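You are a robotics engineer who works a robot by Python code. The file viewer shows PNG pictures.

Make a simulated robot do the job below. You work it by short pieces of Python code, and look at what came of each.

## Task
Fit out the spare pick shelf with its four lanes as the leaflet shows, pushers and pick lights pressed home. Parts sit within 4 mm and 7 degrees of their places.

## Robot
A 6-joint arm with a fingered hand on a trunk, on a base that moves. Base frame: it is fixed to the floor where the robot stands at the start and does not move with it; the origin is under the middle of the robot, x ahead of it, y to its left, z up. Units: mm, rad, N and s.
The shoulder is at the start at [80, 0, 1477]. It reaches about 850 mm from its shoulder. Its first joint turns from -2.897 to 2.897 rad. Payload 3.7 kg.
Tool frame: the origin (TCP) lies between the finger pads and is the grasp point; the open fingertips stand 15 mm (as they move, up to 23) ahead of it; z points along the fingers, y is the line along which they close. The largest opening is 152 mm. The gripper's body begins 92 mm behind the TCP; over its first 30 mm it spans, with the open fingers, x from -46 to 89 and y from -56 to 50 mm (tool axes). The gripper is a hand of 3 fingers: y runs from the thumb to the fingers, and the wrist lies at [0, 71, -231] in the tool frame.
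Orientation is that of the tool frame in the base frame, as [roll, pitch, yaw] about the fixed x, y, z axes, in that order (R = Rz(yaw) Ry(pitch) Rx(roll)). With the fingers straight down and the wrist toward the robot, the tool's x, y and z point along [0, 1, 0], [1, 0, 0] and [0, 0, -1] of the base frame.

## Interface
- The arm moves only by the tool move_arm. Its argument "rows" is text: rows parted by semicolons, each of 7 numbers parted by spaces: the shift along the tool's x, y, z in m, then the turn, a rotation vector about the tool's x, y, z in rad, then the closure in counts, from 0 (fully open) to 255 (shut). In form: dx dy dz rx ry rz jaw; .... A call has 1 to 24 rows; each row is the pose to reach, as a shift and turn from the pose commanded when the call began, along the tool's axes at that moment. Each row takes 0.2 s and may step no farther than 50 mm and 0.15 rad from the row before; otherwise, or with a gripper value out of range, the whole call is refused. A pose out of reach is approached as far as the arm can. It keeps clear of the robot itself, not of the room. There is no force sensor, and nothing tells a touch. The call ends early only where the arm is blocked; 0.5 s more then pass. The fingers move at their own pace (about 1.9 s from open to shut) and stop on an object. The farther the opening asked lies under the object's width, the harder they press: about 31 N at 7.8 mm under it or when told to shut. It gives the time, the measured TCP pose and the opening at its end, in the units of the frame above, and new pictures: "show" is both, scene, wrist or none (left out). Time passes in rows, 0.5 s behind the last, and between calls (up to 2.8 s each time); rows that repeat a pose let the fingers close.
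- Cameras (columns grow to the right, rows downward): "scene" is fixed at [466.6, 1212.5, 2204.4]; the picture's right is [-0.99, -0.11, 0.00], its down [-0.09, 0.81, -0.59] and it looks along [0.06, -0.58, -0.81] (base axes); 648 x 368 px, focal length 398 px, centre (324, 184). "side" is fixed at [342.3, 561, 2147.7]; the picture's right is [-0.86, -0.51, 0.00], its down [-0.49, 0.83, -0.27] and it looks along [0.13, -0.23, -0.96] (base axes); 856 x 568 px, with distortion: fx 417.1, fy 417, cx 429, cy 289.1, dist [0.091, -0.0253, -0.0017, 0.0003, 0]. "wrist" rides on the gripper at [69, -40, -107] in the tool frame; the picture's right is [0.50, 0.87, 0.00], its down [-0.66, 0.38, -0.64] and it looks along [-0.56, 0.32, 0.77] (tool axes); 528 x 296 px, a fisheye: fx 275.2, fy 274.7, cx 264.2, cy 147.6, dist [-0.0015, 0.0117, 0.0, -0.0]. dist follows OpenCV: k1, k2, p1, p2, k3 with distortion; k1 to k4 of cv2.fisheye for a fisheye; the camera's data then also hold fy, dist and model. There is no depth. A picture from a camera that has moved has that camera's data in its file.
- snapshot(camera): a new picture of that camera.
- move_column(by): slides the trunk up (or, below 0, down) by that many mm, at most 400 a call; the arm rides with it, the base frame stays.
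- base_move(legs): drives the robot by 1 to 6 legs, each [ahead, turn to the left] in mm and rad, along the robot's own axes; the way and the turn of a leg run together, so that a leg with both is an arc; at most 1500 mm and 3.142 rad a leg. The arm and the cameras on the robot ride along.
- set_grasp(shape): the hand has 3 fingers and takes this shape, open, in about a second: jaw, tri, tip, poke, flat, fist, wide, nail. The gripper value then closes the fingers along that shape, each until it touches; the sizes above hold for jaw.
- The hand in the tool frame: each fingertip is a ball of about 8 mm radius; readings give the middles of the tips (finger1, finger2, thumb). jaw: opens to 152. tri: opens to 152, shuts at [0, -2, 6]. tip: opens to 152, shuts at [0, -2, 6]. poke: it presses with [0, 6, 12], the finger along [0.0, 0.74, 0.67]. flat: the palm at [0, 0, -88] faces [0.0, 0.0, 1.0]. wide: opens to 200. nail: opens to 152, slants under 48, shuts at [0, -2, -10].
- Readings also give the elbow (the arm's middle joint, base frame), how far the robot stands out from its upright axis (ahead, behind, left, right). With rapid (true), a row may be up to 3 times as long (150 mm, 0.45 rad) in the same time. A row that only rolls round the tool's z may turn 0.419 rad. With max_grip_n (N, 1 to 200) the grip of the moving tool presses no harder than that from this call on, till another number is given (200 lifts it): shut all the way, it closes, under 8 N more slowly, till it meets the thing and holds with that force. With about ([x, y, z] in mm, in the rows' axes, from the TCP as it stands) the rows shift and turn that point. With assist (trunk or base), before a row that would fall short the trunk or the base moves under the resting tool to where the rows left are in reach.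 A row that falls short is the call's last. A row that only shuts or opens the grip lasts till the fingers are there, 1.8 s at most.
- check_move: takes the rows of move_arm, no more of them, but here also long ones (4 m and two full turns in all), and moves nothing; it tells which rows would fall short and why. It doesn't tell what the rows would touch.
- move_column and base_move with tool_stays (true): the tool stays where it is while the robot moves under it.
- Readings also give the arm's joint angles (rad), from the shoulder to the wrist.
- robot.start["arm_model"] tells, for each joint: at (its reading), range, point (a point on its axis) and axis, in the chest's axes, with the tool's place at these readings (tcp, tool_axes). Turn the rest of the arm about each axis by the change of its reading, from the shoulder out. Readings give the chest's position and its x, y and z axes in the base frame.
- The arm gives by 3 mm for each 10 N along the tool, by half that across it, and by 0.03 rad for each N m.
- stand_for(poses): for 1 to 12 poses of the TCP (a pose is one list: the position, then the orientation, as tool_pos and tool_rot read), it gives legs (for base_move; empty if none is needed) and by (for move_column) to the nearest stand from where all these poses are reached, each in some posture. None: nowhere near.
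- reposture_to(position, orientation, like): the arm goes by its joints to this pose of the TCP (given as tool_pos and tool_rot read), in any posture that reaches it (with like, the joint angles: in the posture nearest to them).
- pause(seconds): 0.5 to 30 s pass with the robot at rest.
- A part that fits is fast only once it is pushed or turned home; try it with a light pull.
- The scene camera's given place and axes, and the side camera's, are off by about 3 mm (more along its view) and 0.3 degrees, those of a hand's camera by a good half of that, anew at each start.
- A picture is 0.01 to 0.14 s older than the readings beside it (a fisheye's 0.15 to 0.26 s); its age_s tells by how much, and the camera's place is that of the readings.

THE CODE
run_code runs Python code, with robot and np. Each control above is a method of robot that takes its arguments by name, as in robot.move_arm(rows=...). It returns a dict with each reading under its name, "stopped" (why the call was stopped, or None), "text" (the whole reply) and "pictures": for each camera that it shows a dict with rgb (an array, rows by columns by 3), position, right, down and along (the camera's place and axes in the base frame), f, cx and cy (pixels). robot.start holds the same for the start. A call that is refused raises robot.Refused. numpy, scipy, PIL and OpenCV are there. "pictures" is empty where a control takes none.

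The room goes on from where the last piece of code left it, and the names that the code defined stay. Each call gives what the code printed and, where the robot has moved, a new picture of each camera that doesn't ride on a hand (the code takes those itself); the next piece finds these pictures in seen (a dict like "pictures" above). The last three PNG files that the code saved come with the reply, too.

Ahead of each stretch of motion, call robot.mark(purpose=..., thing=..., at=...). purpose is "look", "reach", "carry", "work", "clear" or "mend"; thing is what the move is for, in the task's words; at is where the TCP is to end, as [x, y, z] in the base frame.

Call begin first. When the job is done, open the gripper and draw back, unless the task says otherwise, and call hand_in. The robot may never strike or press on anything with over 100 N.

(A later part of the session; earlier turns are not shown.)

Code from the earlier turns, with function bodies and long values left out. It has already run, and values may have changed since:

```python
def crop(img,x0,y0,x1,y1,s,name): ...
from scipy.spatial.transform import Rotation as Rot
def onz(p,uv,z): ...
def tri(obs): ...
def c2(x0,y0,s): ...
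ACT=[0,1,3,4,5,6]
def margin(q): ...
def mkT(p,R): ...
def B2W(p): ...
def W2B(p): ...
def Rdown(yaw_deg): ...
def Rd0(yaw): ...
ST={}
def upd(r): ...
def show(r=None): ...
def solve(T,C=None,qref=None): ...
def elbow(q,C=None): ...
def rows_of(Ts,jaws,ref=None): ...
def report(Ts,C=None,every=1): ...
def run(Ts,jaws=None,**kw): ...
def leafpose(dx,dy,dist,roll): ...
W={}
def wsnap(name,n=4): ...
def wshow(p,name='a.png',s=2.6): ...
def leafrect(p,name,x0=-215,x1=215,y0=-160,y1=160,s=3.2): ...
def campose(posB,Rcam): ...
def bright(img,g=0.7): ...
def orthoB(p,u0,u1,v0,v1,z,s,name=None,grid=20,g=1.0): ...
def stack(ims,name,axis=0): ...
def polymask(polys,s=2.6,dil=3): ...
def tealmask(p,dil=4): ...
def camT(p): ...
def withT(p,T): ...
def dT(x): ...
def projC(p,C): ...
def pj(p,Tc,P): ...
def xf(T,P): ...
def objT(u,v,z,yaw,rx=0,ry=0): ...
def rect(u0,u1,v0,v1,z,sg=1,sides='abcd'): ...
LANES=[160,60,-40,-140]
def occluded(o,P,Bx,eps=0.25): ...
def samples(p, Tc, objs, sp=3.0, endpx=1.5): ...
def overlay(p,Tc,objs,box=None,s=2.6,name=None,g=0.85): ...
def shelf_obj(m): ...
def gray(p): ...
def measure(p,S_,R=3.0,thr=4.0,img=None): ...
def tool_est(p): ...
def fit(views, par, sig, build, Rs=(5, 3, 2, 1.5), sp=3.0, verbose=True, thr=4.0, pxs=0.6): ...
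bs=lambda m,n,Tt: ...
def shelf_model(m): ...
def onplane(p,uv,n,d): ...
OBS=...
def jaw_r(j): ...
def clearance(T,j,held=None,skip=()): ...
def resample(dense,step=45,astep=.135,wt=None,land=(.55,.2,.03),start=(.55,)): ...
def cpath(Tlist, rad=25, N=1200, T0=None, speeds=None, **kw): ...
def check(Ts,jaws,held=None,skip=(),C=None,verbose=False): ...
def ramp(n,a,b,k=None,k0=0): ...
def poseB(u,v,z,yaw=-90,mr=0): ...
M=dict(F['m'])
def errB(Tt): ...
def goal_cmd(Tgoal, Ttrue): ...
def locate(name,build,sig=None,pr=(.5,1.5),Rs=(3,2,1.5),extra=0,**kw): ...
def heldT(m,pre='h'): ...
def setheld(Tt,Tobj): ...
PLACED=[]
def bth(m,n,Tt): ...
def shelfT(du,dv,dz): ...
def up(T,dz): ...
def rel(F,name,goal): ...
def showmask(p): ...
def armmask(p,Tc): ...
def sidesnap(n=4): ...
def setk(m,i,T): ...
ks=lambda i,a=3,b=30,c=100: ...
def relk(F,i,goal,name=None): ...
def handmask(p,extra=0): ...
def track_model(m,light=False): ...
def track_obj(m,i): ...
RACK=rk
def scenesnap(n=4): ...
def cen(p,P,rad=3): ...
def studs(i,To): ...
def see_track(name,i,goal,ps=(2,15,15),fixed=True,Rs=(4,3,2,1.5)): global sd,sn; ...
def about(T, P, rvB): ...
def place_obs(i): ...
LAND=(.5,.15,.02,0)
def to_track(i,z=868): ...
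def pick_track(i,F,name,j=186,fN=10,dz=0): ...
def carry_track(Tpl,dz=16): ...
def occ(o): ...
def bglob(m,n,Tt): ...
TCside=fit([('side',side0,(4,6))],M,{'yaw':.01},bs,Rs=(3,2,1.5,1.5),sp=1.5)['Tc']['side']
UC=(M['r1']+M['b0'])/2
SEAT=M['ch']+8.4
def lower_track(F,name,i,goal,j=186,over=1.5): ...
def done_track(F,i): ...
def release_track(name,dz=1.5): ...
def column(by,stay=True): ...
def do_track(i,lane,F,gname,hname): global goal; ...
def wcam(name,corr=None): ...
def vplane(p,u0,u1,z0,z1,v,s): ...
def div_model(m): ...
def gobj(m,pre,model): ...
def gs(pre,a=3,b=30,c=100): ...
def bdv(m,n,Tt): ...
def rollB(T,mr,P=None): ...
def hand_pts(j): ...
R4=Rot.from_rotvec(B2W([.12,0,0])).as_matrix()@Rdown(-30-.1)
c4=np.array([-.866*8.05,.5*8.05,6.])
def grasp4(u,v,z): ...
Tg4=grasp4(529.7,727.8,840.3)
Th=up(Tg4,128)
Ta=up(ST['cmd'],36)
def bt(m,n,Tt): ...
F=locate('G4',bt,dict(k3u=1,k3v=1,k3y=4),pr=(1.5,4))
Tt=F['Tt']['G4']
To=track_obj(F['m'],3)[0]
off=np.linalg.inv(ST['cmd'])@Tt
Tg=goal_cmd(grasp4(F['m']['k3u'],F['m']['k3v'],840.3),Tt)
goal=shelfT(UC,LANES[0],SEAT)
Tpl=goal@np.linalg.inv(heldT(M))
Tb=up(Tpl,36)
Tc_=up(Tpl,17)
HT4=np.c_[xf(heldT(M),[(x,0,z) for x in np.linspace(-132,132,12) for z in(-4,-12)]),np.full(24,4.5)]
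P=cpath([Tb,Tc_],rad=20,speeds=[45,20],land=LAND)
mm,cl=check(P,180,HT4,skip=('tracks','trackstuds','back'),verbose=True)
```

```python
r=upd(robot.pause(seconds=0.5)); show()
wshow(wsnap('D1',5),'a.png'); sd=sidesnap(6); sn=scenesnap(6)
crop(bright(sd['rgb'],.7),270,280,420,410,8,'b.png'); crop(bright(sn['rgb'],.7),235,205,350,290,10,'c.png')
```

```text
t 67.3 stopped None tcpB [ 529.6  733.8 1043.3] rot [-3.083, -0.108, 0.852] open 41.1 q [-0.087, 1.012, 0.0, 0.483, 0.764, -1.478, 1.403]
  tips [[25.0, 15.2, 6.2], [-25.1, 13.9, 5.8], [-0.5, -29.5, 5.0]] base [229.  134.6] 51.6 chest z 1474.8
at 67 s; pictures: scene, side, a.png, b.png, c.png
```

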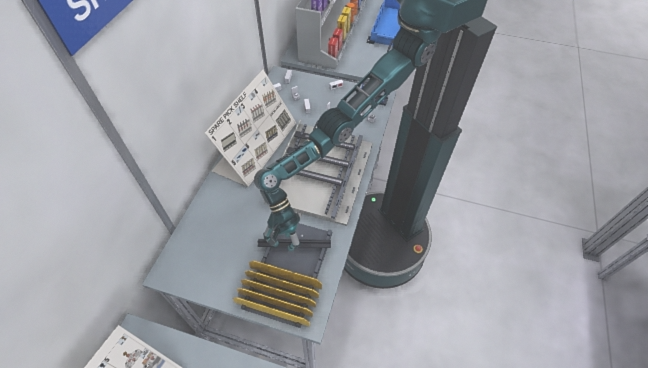

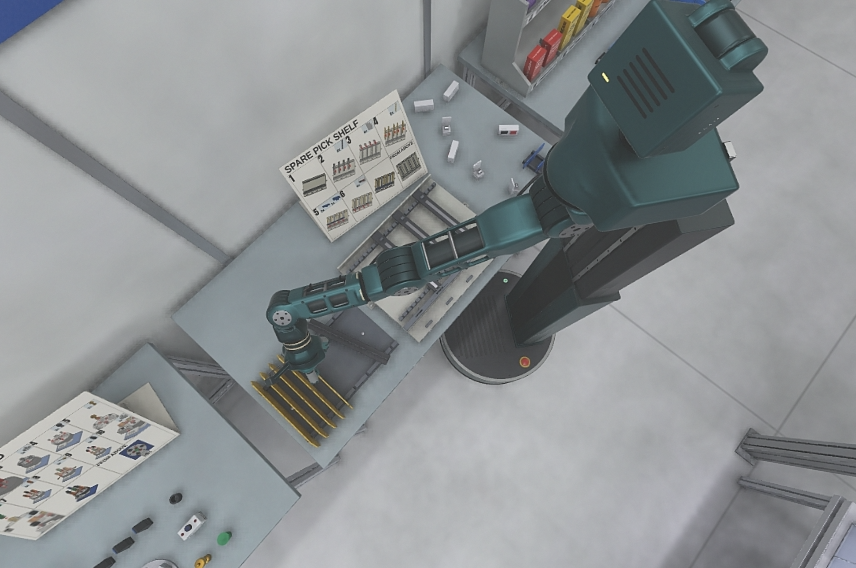

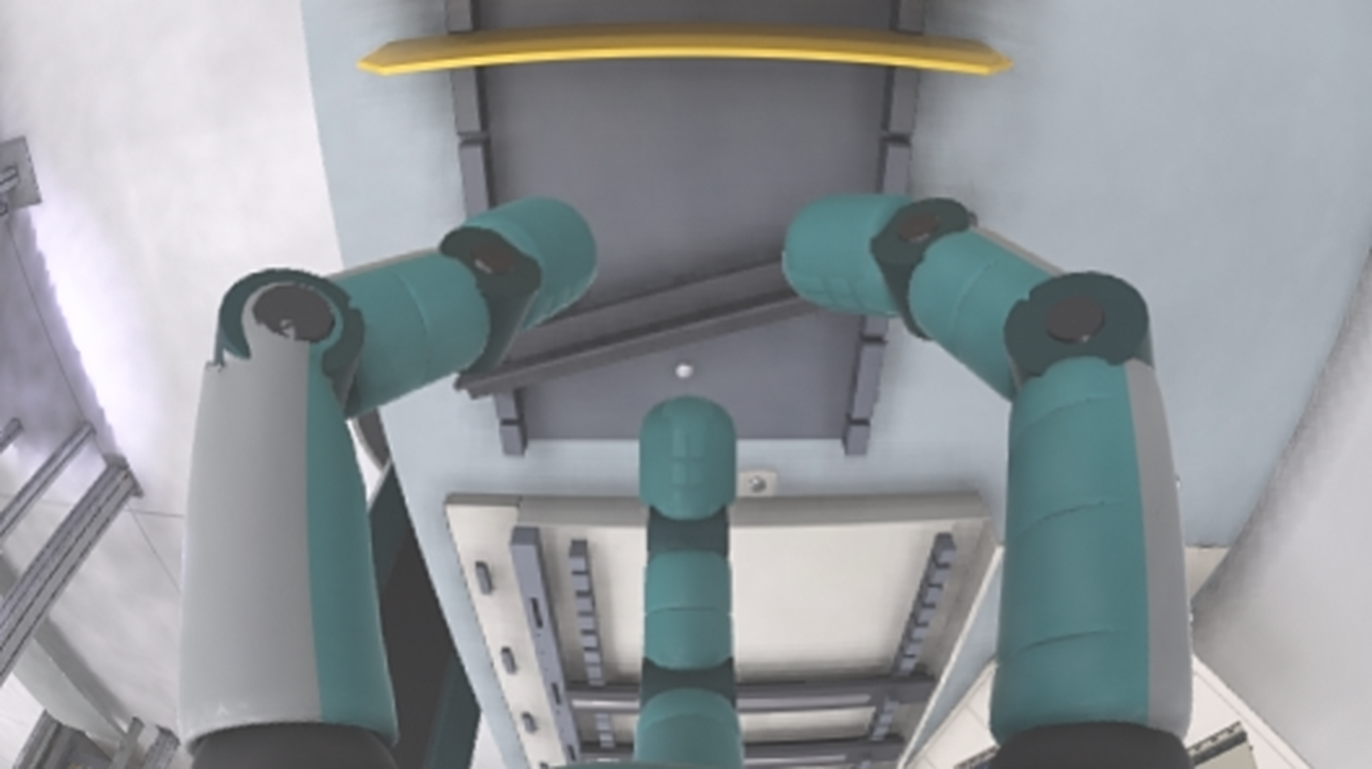

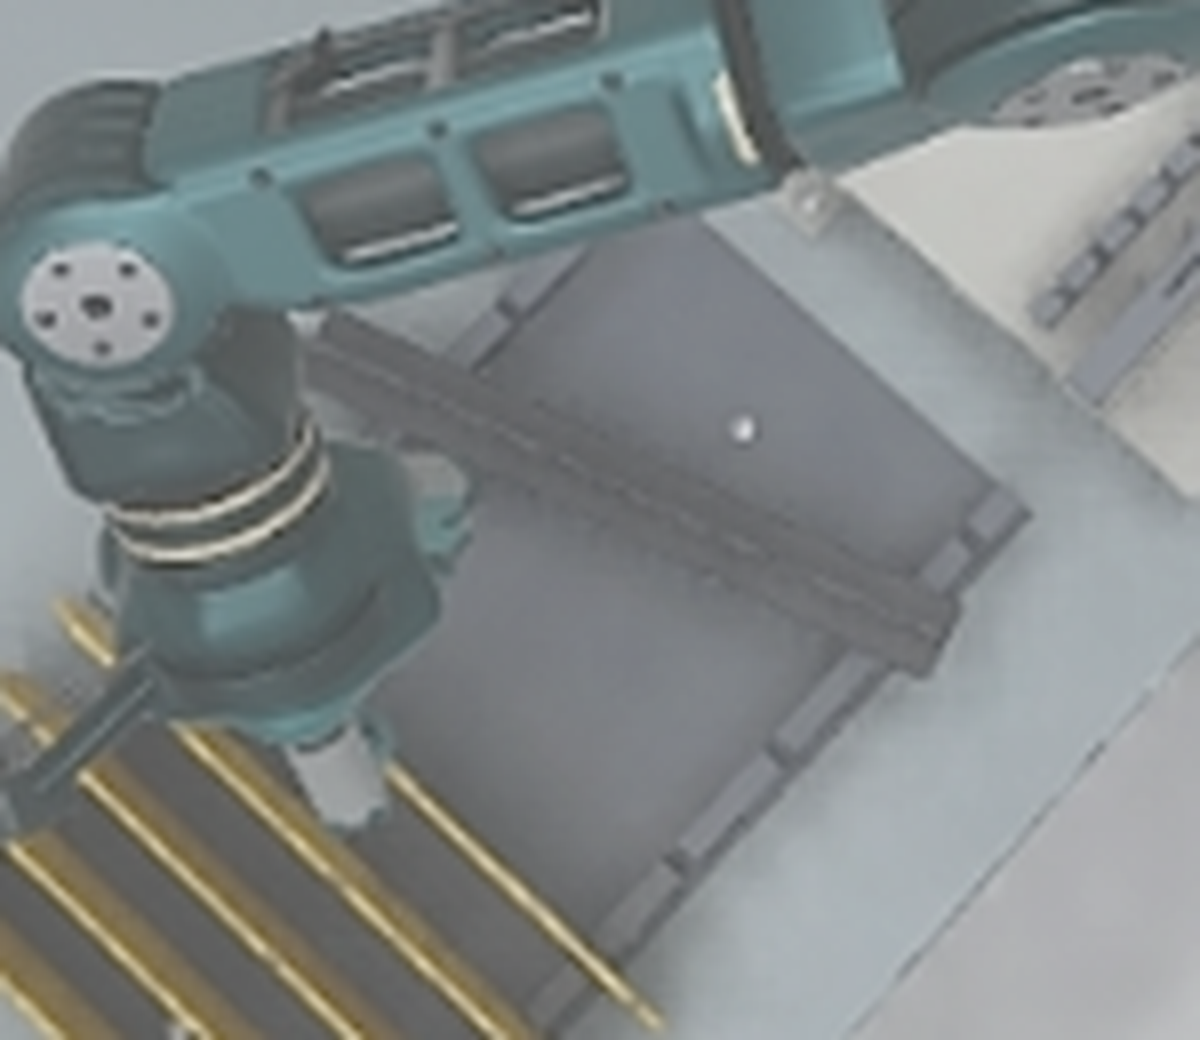

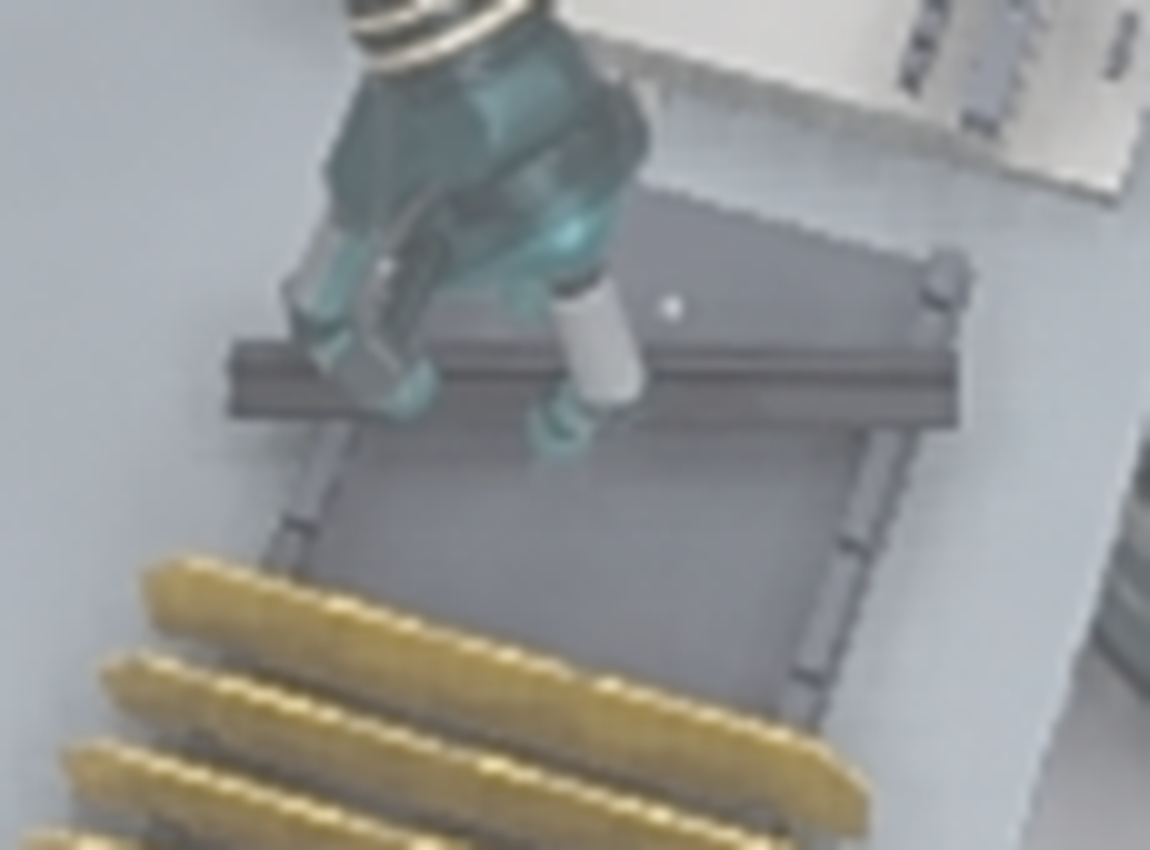

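```python
def rack_model(m):
    E=[];Bx=[]; ru=m['Ru']; bw=m['Rw']/2; h=m['Rh']; sl=[0,54,108,162,210.5,244.5]; e=[m['Re']]+sl
    for sg in(-1,1):
        for a,b in zip(e[:-1],e[1:]):
            a2=a+(0 if a==m['Re'] else m['Rs']/2); b2=b-m['Rs']/2
            E+=rect(sg*ru-bw,sg*ru+bw,a2,b2,h,0); Bx.append([(sg*ru-bw,a2,0),(sg*ru+bw,b2,h)])
        E.append([(sg*(ru-bw),m['Re'],0),(sg*(ru-bw),200,0),(-sg,0,0)])
    E.append([(-ru+bw,m['Re'],0),(ru-bw,m['Re'],0),(0,-1,0)])
    return np.array(E,float),np.array(Bx,float)
M.update(Ru=101,Rw=12,Rh=12,Rs=4.5,Re=-25,rku=529.7,rkv=565.6,rkz=823.8,rky=-2)
def flip_model(m):
    L=m['tL']/2;w=m['tW']/2;h=m['tH'];f=m['fH'];t=m['fT']/2;l=m['fL']/2
    E=rect(-L,L,-w,w,0,0)+rect(-L,L,-w,w,-h,0)+rect(-l,l,-t,t,-h-f,1)+rect(-l,l,-t,t,-h,-1,'cd')+rect(m['ts0'],m['ts1'],-m['tsw']/2,m['tsw']/2,m['tsh'],1)
    return np.array(E,float),np.array([[(-L,-w,-h),(L,w,0)],[(-l,-t,-h-f),(l,t,-h)]],float)
M.update(fH=9,fT=3,fL=276)
s8=c2(270,280,8); s10=c2(235,205,10)
A=W2B(tri([(sd,s8(944,640)),(sn,s10(956,385))])[0]); B_=W2B(tri([(sd,s8(318,345)),(sn,s10(230,378))])[0]); print(A,B_,np.linalg.norm(A-B_))
A=W2B(onz(sd,s8(944,640),842)[0]); B_=W2B(onz(sd,s8(318,345),842)[0]); print(A,B_,np.linalg.norm(A-B_))
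M.update(fu=(A[0]+B_[0])/2,fv=(A[1]+B_[1])/2,fz=836,fy=1000*np.arctan2(*(B_-A)[[1,0]]),frx=3141.6,fry=0)
def bfl(m,n,Tt):
    o=[shelf_obj(m),gobj(m,'rk',rack_model)]+[gobj(m,'d%d'%i,div_model) for i in range(5)]+[track_obj(m,i) for i in PLACED]
    if n in('G4','G3','G2'): o+=[(objT(529.6,565.6+54*i,M['tz'],-2),*track_model(m)) for i in {'G4':[3],'G3':[2,3],'G2':[1,2,3]}[n]]
    else: o.append(gobj(m,'f',flip_model))
    return o
W['D1']['mask']=handmask(W['D1'])
sig=dict(Ru=2,Rw=1.5,Rh=2,Rs=1,Re=3,rku=1,rkv=1,rkz=1.5,rky=2,fu=3,fv=3,fz=2,fy=20,frx=50,fry=20,fH=2,fT=.5)
FF=fit([('D1',W['D1'],(.7,2)),('G4',W['G4'],(1,3)),('G3',W['G3'],(.7,2)),('side',sd,(.3,.3)),('scene',sn,(.3,.3))],M,sig,bfl,Rs=(4,3,2,1.5,1.5),thr=2.5,sp=2)
overlay(W['D1'],FF['Tc']['D1'],bfl(FF['m'],'D1',0),box=(150,0,400,190),s=5.5,name='a.png',g=.6); overlay(sd,TCside,bfl(FF['m'],'D1',0),box=(295,295,410,390),s=10,name='b.png',g=.6);
overlay(W['G3'],FF['Tc']['G3'],bfl(FF['m'],'G3',0),name='c.png',g=.6);
```

```text
[410.21061653 600.99983962 844.87051022] [674.68286928 678.33880787 842.53619593] 275.5582288928663
[410.06807239 600.97583618 842.        ] [673.82393242 678.37551811 842.        ] 274.87790828254936
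Ru=100.30(0.09) Rw=12.03(0.07) Rh=15.37(0.20) Rs=4.64(0.15) Re=-24.86(0.21) rku=529.49(0.10) rkv=566.44(0.13) rkz=823.49(0.25) rky=-1.76(0.46) fu=541.93(0.54) fv=640.03(0.69) fz=837.72(1.20) fy=283.57(6.20) frx=3139.98(28.88) fry=1.30(10.96) fH=12.11(0.94) fT=2.97(0.39)
   D1 n 2049 med 0.21 corr [-0.4  0.1 -0.5  0.6  0.6 -1.6]
   G4 n 1968 med 0.21 corr [ 0.4  0.9 -0.4  1.2  0.1 -0.6]
   G3 n 2586 med 0.29 corr [ 0.6 -0.2 -0.4  0.3 -0.1 -1.3]
   side n 1211 med 0.22 corr [-0.1  0.1  0.2 -0.1 -0.1 -0.1]
   scene n 1128 med 0.30 corr [-0.   0.1 -0.2 -0.1 -0.1 -0.1]
at 67 s; pictures: a.png, b.png, c.png
```

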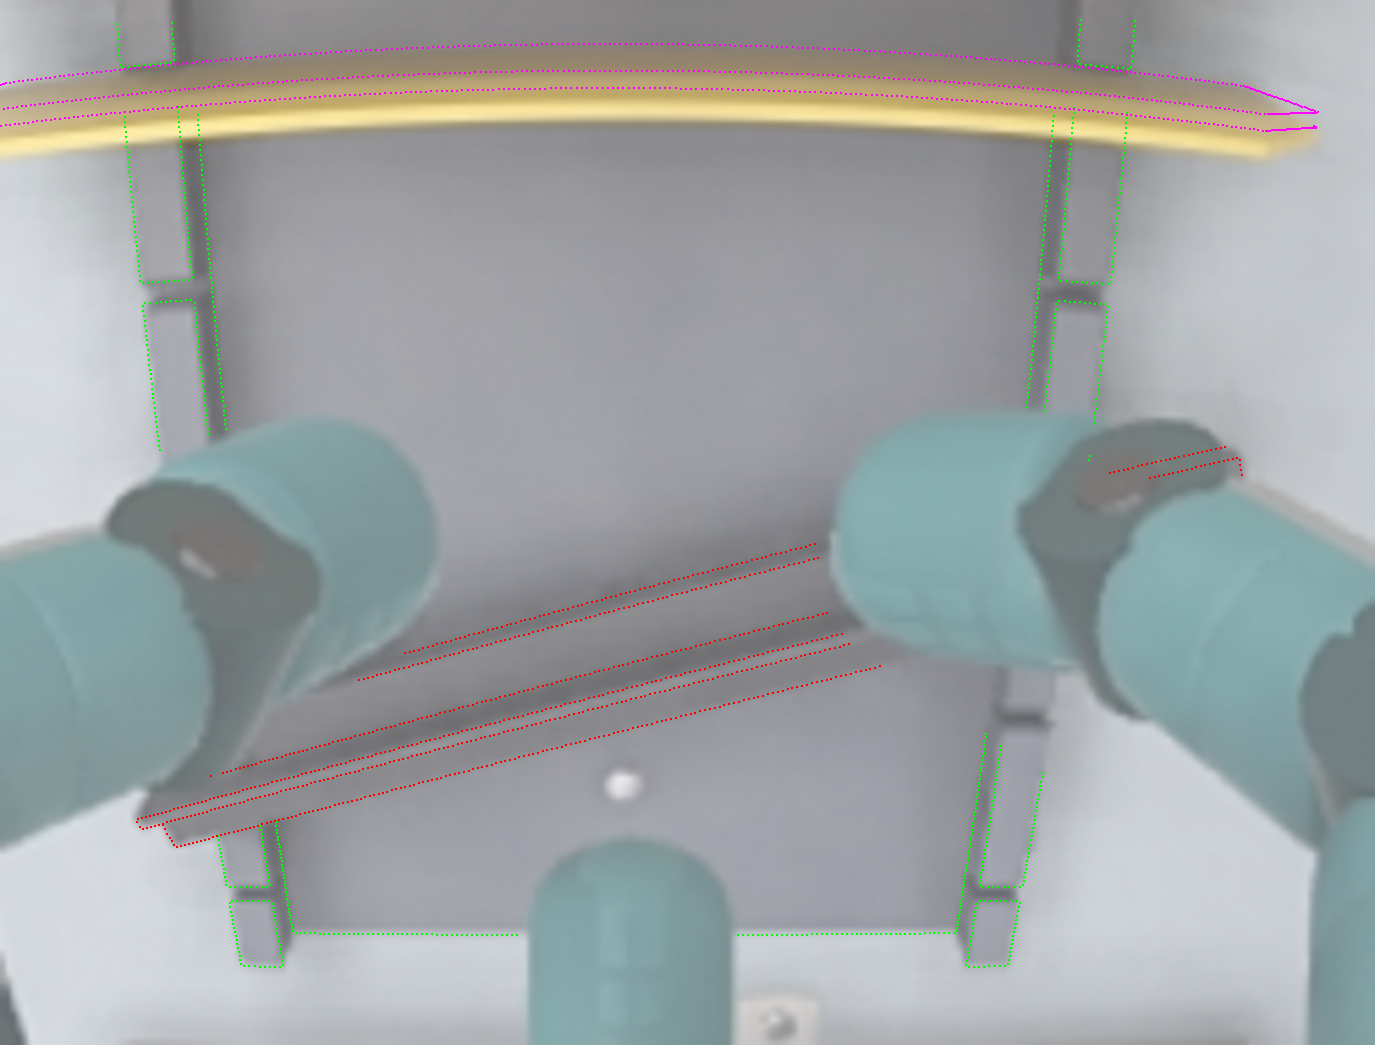

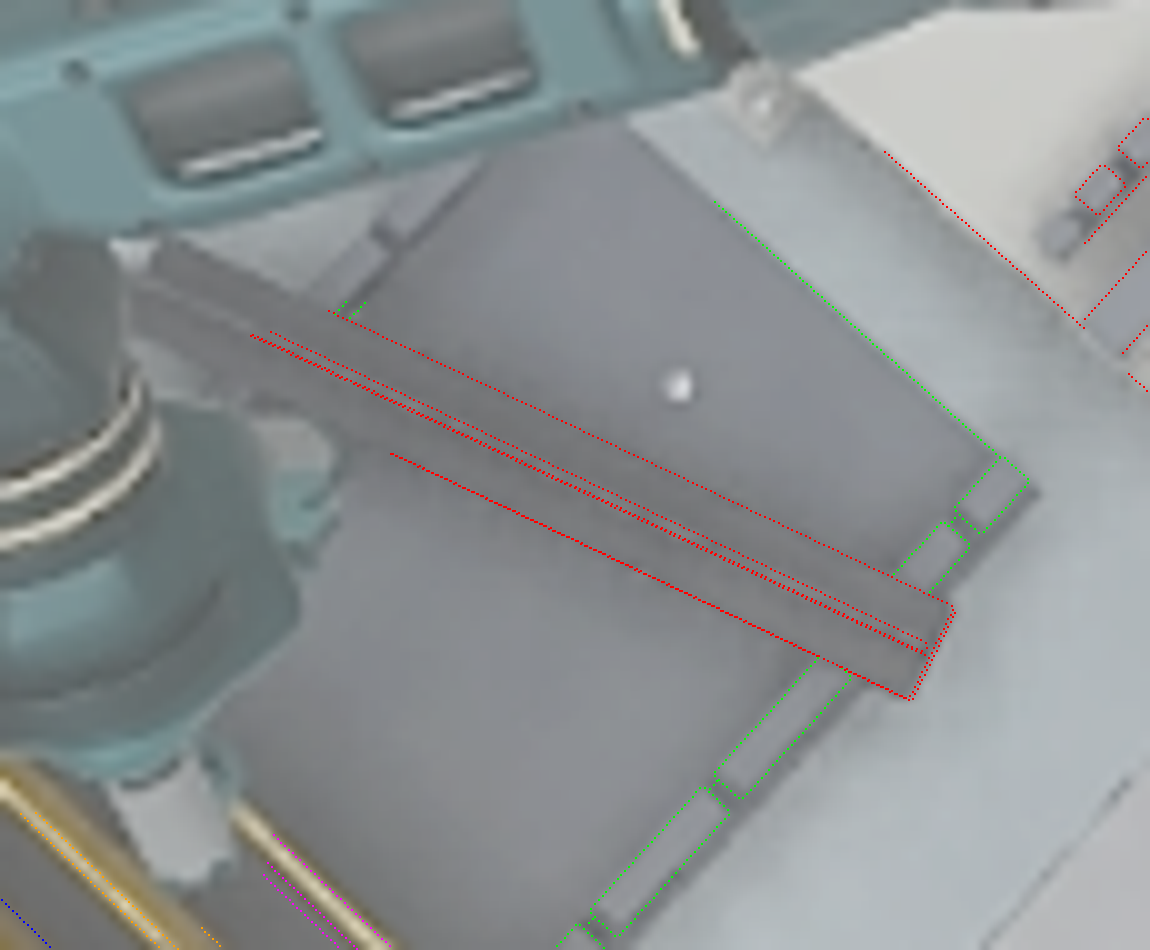

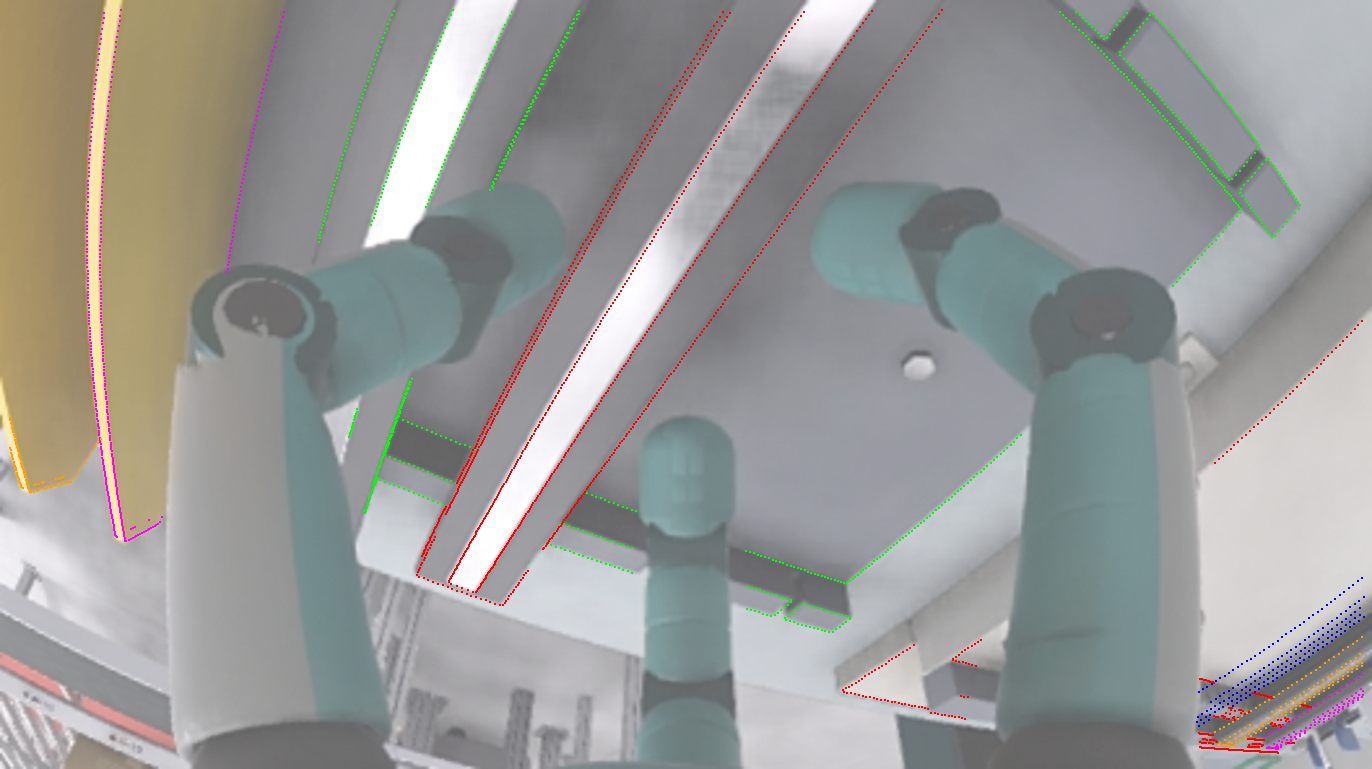

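```python
for k in sig: M[k]=FF['m'][k]
OBS['divs']=[(391,767,820),(669,914,887)]; OBS['tracks']=[(423,541,820),(636,774,823.6)]; OBS.pop('trackstuds',None)
OBS['bar1']=[(423,541,820),(435.5,774,839)]; OBS['bar2']=[(623.7,541,820),(636,774,839)]
yawf=M['fy']/1000; av=np.array([np.cos(yawf),np.sin(yawf),0]); bv=np.array([-np.sin(yawf),np.cos(yawf),0])
PIV=np.array([M['fu'],M['fv'],838.9])+15.5*bv-5*av
RS=Rot.from_rotvec(B2W(av)*np.radians(50)).as_matrix()@Rdown(-90+np.degrees(yawf))
JS=70; rS=jaw_r(JS)
def spat(b,z): return mkT(B2W(PIV+b*bv+[0,0,z])-RS@np.array([0,rS/2,6]),RS)
C=up(ST['C'],-100)
for b,z in((-46,30),(-44,-6),(-36,-6),(-25,10.6),(8,27)):
    T=spat(b,z); q=solve(T,C); print(b,z,W2B(T[:3,3]).round(1),q[ACT].round(2),round(margin(q),2),clearance(T,JS),'elbow',W2B(elbow(q,C)[2]).round(),'wrist',W2B(elbow(q,C)[4]).round())
```

```text
-46 30 [541.3 624.4 896.9] [ 0.32  0.3   1.14  1.61 -1.28  1.44] 0.72 (np.float64(30.377473601271824), 'bar2') elbow [ 389.  273. 1060.] wrist [603. 411. 991.]
-44 -6 [540.7 626.3 860.9] [ 0.32  0.36  0.91  1.66 -1.29  1.25] 0.72 (np.float64(0.6084888892199842), 'tracks') elbow [ 403.  282. 1067.] wrist [603. 413. 955.]
-36 -6 [538.5 634.  860.9] [ 0.3   0.37  0.89  1.67 -1.27  1.24] 0.74 (np.float64(0.6084888892199842), 'tracks') elbow [ 404.  286. 1069.] wrist [601. 421. 955.]
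-25 10.6 [535.4 644.6 877.5] [ 0.27  0.35  0.99  1.65 -1.24  1.32] 0.77 (np.float64(17.208488889220007), 'tracks') elbow [ 398.  287. 1067.] wrist [598. 431. 972.]
8 27 [526.2 676.3 893.9] [ 0.2   0.38  1.01  1.65 -1.16  1.37] 0.85 (np.float64(33.608488889219984), 'tracks') elbow [ 397.  301. 1070.] wrist [588. 463. 988.]
at 67 s; pictures: none, as the robot has not moved
```

```python
robot.mark(purpose='mend',thing='track 4',at=spat(8,27)[:3,3].round().tolist())
column(-100,stay=False); ST['cmd']=ST['T'].copy()
OBS['fall1']=[(400,580,820),(545,660,859)]; OBS['fall2']=[(545,620,820),(685,698,859)]
Tp=spat(-47,14); Tm=spat(-50,62)
P=cpath([Tm,Tp],rad=20,speeds=[45,22],land=LAND); J=ramp(len(P),186,JS,5); mm,cl=check(P,J,verbose=True,skip=('fall1','fall2')); assert mm>.05 and cl>8
print([round(clearance(T,j,skip=[k for k in OBS if not k.startswith('fall')])[0]) for T,j in zip(P,J)])
run(P,J,max_grip_n=20); show(); wsnap('R1',6); W['R1']['mask']=handmask(W['R1'])
F=fit([('R1',W['R1'],(.7,2))],M,dict(fu=1.5,fv=1.5,fz=.5,fy=10,fH=1,fT=.3,d0rx=100),bfl,Rs=(4,3,2,1.5),thr=2.5,sp=2); print(errB(F['Tt']['R1']))
overlay(W['R1'],F['Tc']['R1'],bfl(F['m'],'R1',0),name='a.png',g=.6);
```

```text
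t 69.1 stopped None tcpB [529.7 733.4 943.8] rot [-3.083, -0.108, 0.852] open 41.1 q [-0.087, 1.011, 0.0, 0.483, 0.764, -1.477, 1.401]
  tips [[25.0, 15.2, 6.2], [-25.1, 13.9, 5.8], [-0.5, -29.5, 5.0]] base [229.  134.6] 51.6 chest z 1377.3
meas-cmd (array([-0.  , -0.51,  0.9 ]), array([ 2.2, -0.1, -1.9]))
0 [530.5 725.8 942.8] 162 [-0.06  0.91  0.66  0.82 -1.52  1.46] m 0.49 48 divs
1 [532.1 712.  941. ] 139 [-0.    0.79  0.86  0.91 -1.53  1.53] m 0.47 53 divs
2 [533.6 698.1 939.2] 116 [ 0.05  0.7   0.99  1.01 -1.52  1.58] m 0.49 60 divs
3 [535.2 684.3 937.3] 93 [ 0.11  0.61  1.09  1.11 -1.49  1.6 ] m 0.52 70 divs
4 [536.8 670.6 935.5] 70 [ 0.16  0.53  1.17  1.2  -1.45  1.62] m 0.56 76 tracks
5 [538.3 656.8 933.7] 70 [ 0.21  0.45  1.22  1.3  -1.4   1.62] m 0.60 72 bar2
6 [539.9 643.  931.9] 70 [ 0.26  0.38  1.26  1.4  -1.36  1.61] m 0.65 67 bar2
7 [541.4 629.2 929.9] 70 [ 0.3   0.32  1.28  1.5  -1.31  1.59] m 0.69 61 bar2
8 [542.1 621.8 916.4] 70 [ 0.33  0.29  1.23  1.59 -1.29  1.51] m 0.72 46 bar2
9 [541.8 622.6 895.1] 70 [ 0.33  0.3   1.12  1.61 -1.29  1.42] m 0.72 29 bar2
10 [541.6 623.2 884.4] 70 [ 0.33  0.32  1.06  1.63 -1.29  1.37] m 0.72 22 bar2
11 [541.6 623.4 881.2] 70 [ 0.33  0.32  1.04  1.63 -1.29  1.35] m 0.72 20 bar2
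12 [541.6 623.5 880.9] 70 [ 0.33  0.32  1.04  1.63 -1.29  1.35] m 0.72 20 bar2
13 [541.6 623.5 880.9] 70 [ 0.33  0.32  1.04  1.63 -1.29  1.35] m 0.72 20 bar2
rows 14 margin 0.47 dq 0.20 clear 20 bar2@12
[65, 59, 52, 46, 40, 37, 35, 34, 21, -1, -8, -9, -9, -9]
t 72.0 at [540.4 623.8 880.4] meas-cmd [-1.2  0.4 -0.5] [-8. -3. -1.] open 107.9 chest 1377.3
t 72.0 stopped None tcpB [540.4 623.8 880.4] rot [-2.278, -0.001, 0.092] open 107.9 q [0.321, 0.314, 0.0, 1.063, 1.623, -1.278, 1.368]
  tips [[54.8, 32.1, 5.8], [-54.5, 32.5, 6.9], [-0.3, -63.4, 5.9]] base [229.  134.6] 51.6 chest z 1377.3
fu=540.97(0.72) fv=640.82(0.22) fz=837.83(0.42) fy=280.93(1.74) fH=11.97(0.36) fT=2.95(0.25) d0rx=-22.89(28.87)
   R1 n 1635 med 0.18 corr [ 0.9 -1.9 -1.3  1.8 -0.5  2.9]
(array([-0.41,  1.68,  2.37]), array([-6.3,  0.2, -3.4]))
at 72 s; pictures: scene, side, a.png
```

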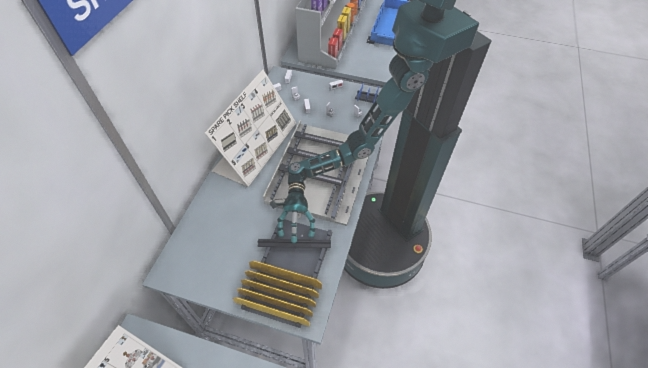

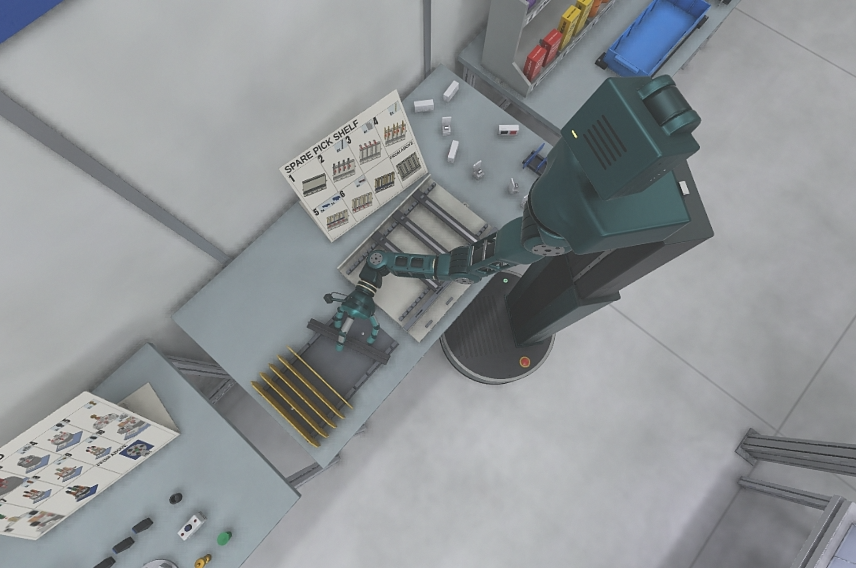

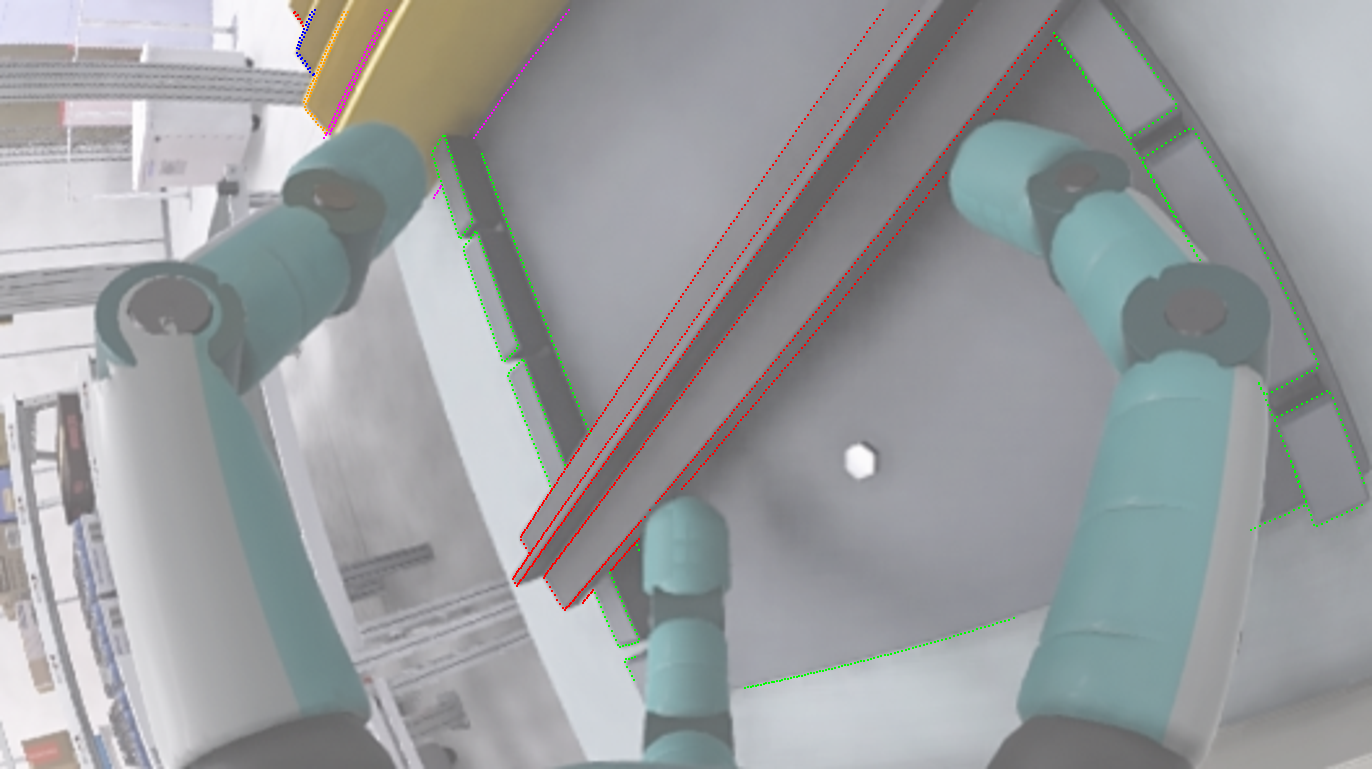

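```python
for k in('fu','fv','fy','fH','fT'): M[k]=F['m'][k]
pts=[(-46,5),(-44.5,-3),(-41.5,-6.3),(-37.5,-6.4),(-34.5,-6),(-33,-2),(-31.3,2.5),(-28,7),(-25,10.3),(-24.5,10.8),(-24.5,10.8)]
run([spat(b,z) for b,z in pts],JS); show(); wshow(wsnap('R2',5),'a.png')
```

```text
t 74.3 at [535.2 645.1 877.9] meas-cmd [-0.1  0.1  0.2] [-9. -3. -1.] open 109.6 chest 1377.3
t 74.3 stopped None tcpB [535.2 645.1 877.9] rot [-2.278, 0.0, 0.092] open 109.6 q [0.267, 0.347, 0.0, 0.993, 1.646, -1.229, 1.328]
  tips [[54.8, 32.1, 5.8], [-55.0, 31.4, 6.3], [-0.3, -63.4, 5.9]] base [229.  134.6] 51.6 chest z 1377.3
at 74 s; pictures: scene, side, a.png
```

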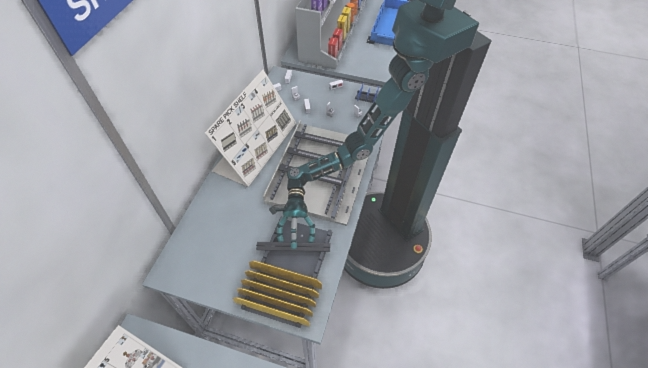

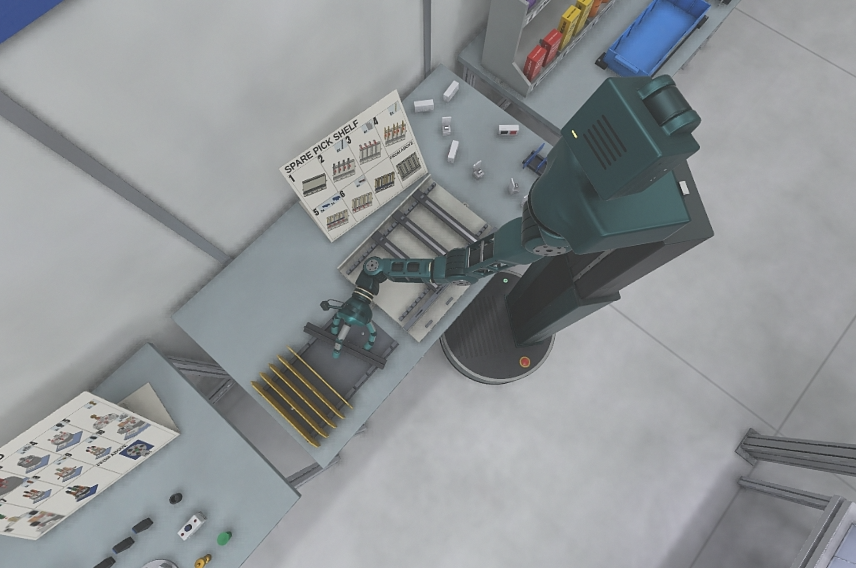

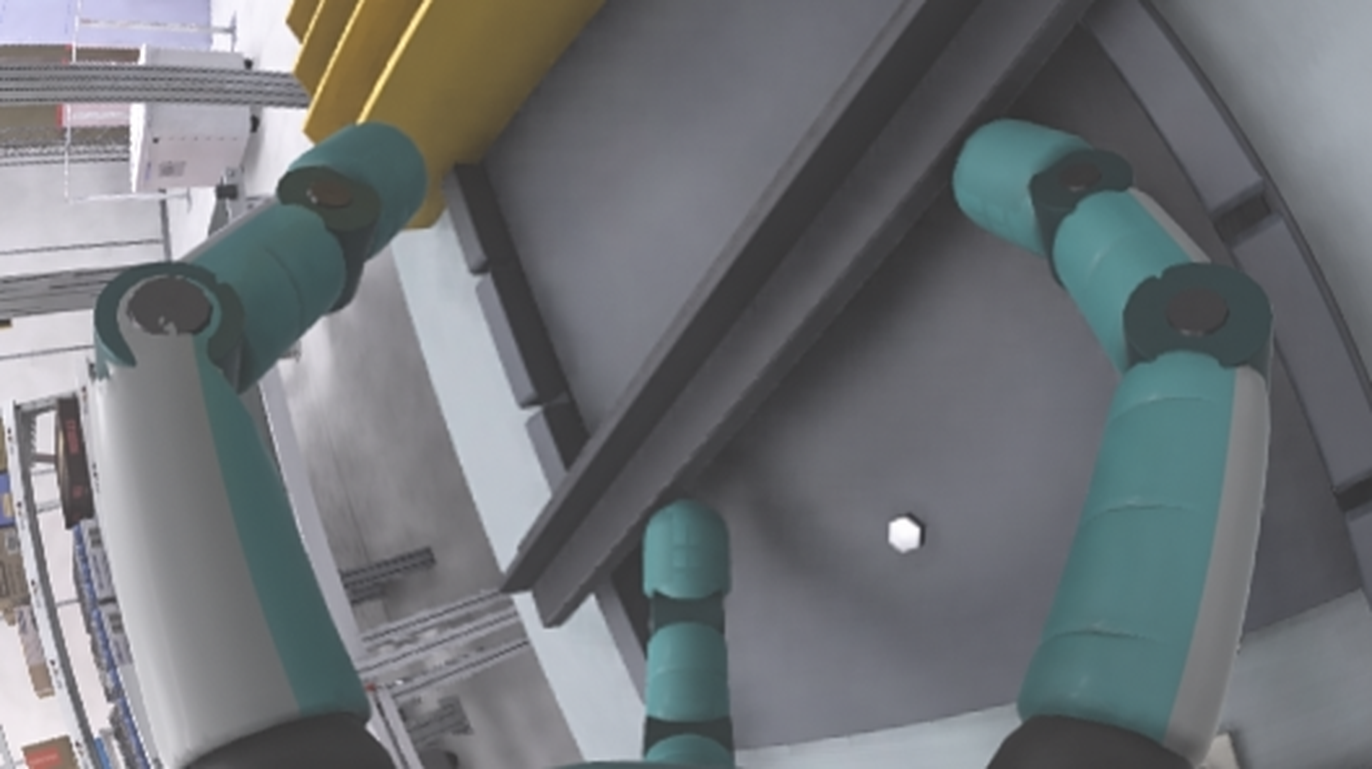

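```python
W['R2']['mask']=handmask(W['R2']); sd=sidesnap(5); sn=scenesnap(5); res=[]
for th,db in((0,14),(15,13),(30,8),(45,4)):
    m=dict(M); t=np.radians(th); c=PIV+5*av+(db-15.5*np.cos(t))*bv; m.update(fu=c[0],fv=c[1],fz=838.4+15.5*np.sin(t),frx=3141.6-1000*t)
    Fx=fit([('R2',W['R2'],(1.5,3),[.9,-1.9,-1.3,1.8,-.5,2.9]),('side',sd,(.3,.3)),('scene',sn,(.3,.3))],m,dict(fu=3,fv=5,fz=4,fy=30,frx=300,fry=20),bfl,Rs=(8,6,4,3,2,1.5),thr=2.5,sp=2); res.append(Fx)
stack([overlay(W['R2'],Fx['Tc']['R2'],bfl(Fx['m'],'R2',0),box=(170,0,440,260),s=2.7,g=.6) for Fx in res[:2]],'a.png',1)
stack([overlay(W['R2'],Fx['Tc']['R2'],bfl(Fx['m'],'R2',0),box=(170,0,440,260),s=2.7,g=.6) for Fx in res[2:]],'b.png',1)
crop(bright(W['R2']['rgb'],.55),180,170,300,260,10,'c.png')
```

```text
fu=539.58(0.64) fv=652.86(0.33) fz=839.38(0.61) fy=301.32(2.68) frx=3145.79(17.73) fry=37.27(5.10)
   R2 n 1110 med 0.26 corr [ 1.1 -1.5 -0.1 -3.3  0.6 -2.7]
   side n 1644 med 0.23 corr [-0.1  0.1  0.3 -0.2 -0.1 -0.1]
   scene n 1241 med 0.33 corr [-0.   0.1 -0.1 -0.2 -0.  -0.1]
fu=540.05(0.55) fv=655.87(0.27) fz=843.45(0.46) fy=276.29(2.30) frx=2888.56(10.53) fry=-7.02(4.15)
   R2 n 1795 med 0.21 corr [ 1.2 -1.4 -0.1 -3.  -0.4 -1.8]
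   side n 1673 med 0.22 corr [-0.1  0.2  0.3 -0.2 -0.1 -0.1]
   scene n 1253 med 0.32 corr [-0.   0.2 -0.2 -0.2 -0.  -0.1]
fu=540.12(0.55) fv=655.83(0.28) fz=843.56(0.47) fy=276.12(2.32) frx=2887.90(10.53) fry=-7.55(4.17)
   R2 n 1795 med 0.21 corr [ 1.2 -1.4 -0.1 -3.1 -0.4 -1.9]
   side n 1673 med 0.22 corr [-0.1  0.2  0.3 -0.2 -0.1 -0.1]
   scene n 1254 med 0.32 corr [-0.   0.2 -0.2 -0.2 -0.1 -0.1]
fu=540.16(0.55) fv=655.81(0.28) fz=843.63(0.47) fy=276.04(2.32) frx=2887.45(10.53) fry=-7.86(4.18)
   R2 n 1795 med 0.22 corr [ 1.2 -1.4 -0.1 -3.1 -0.4 -1.9]
   side n 1672 med 0.22 corr [-0.1  0.2  0.3 -0.2 -0.1 -0.1]
   scene n 1252 med 0.32 corr [-0.   0.2 -0.2 -0.2 -0.1 -0.1]
at 74 s; pictures: a.png, b.png, c.png
```

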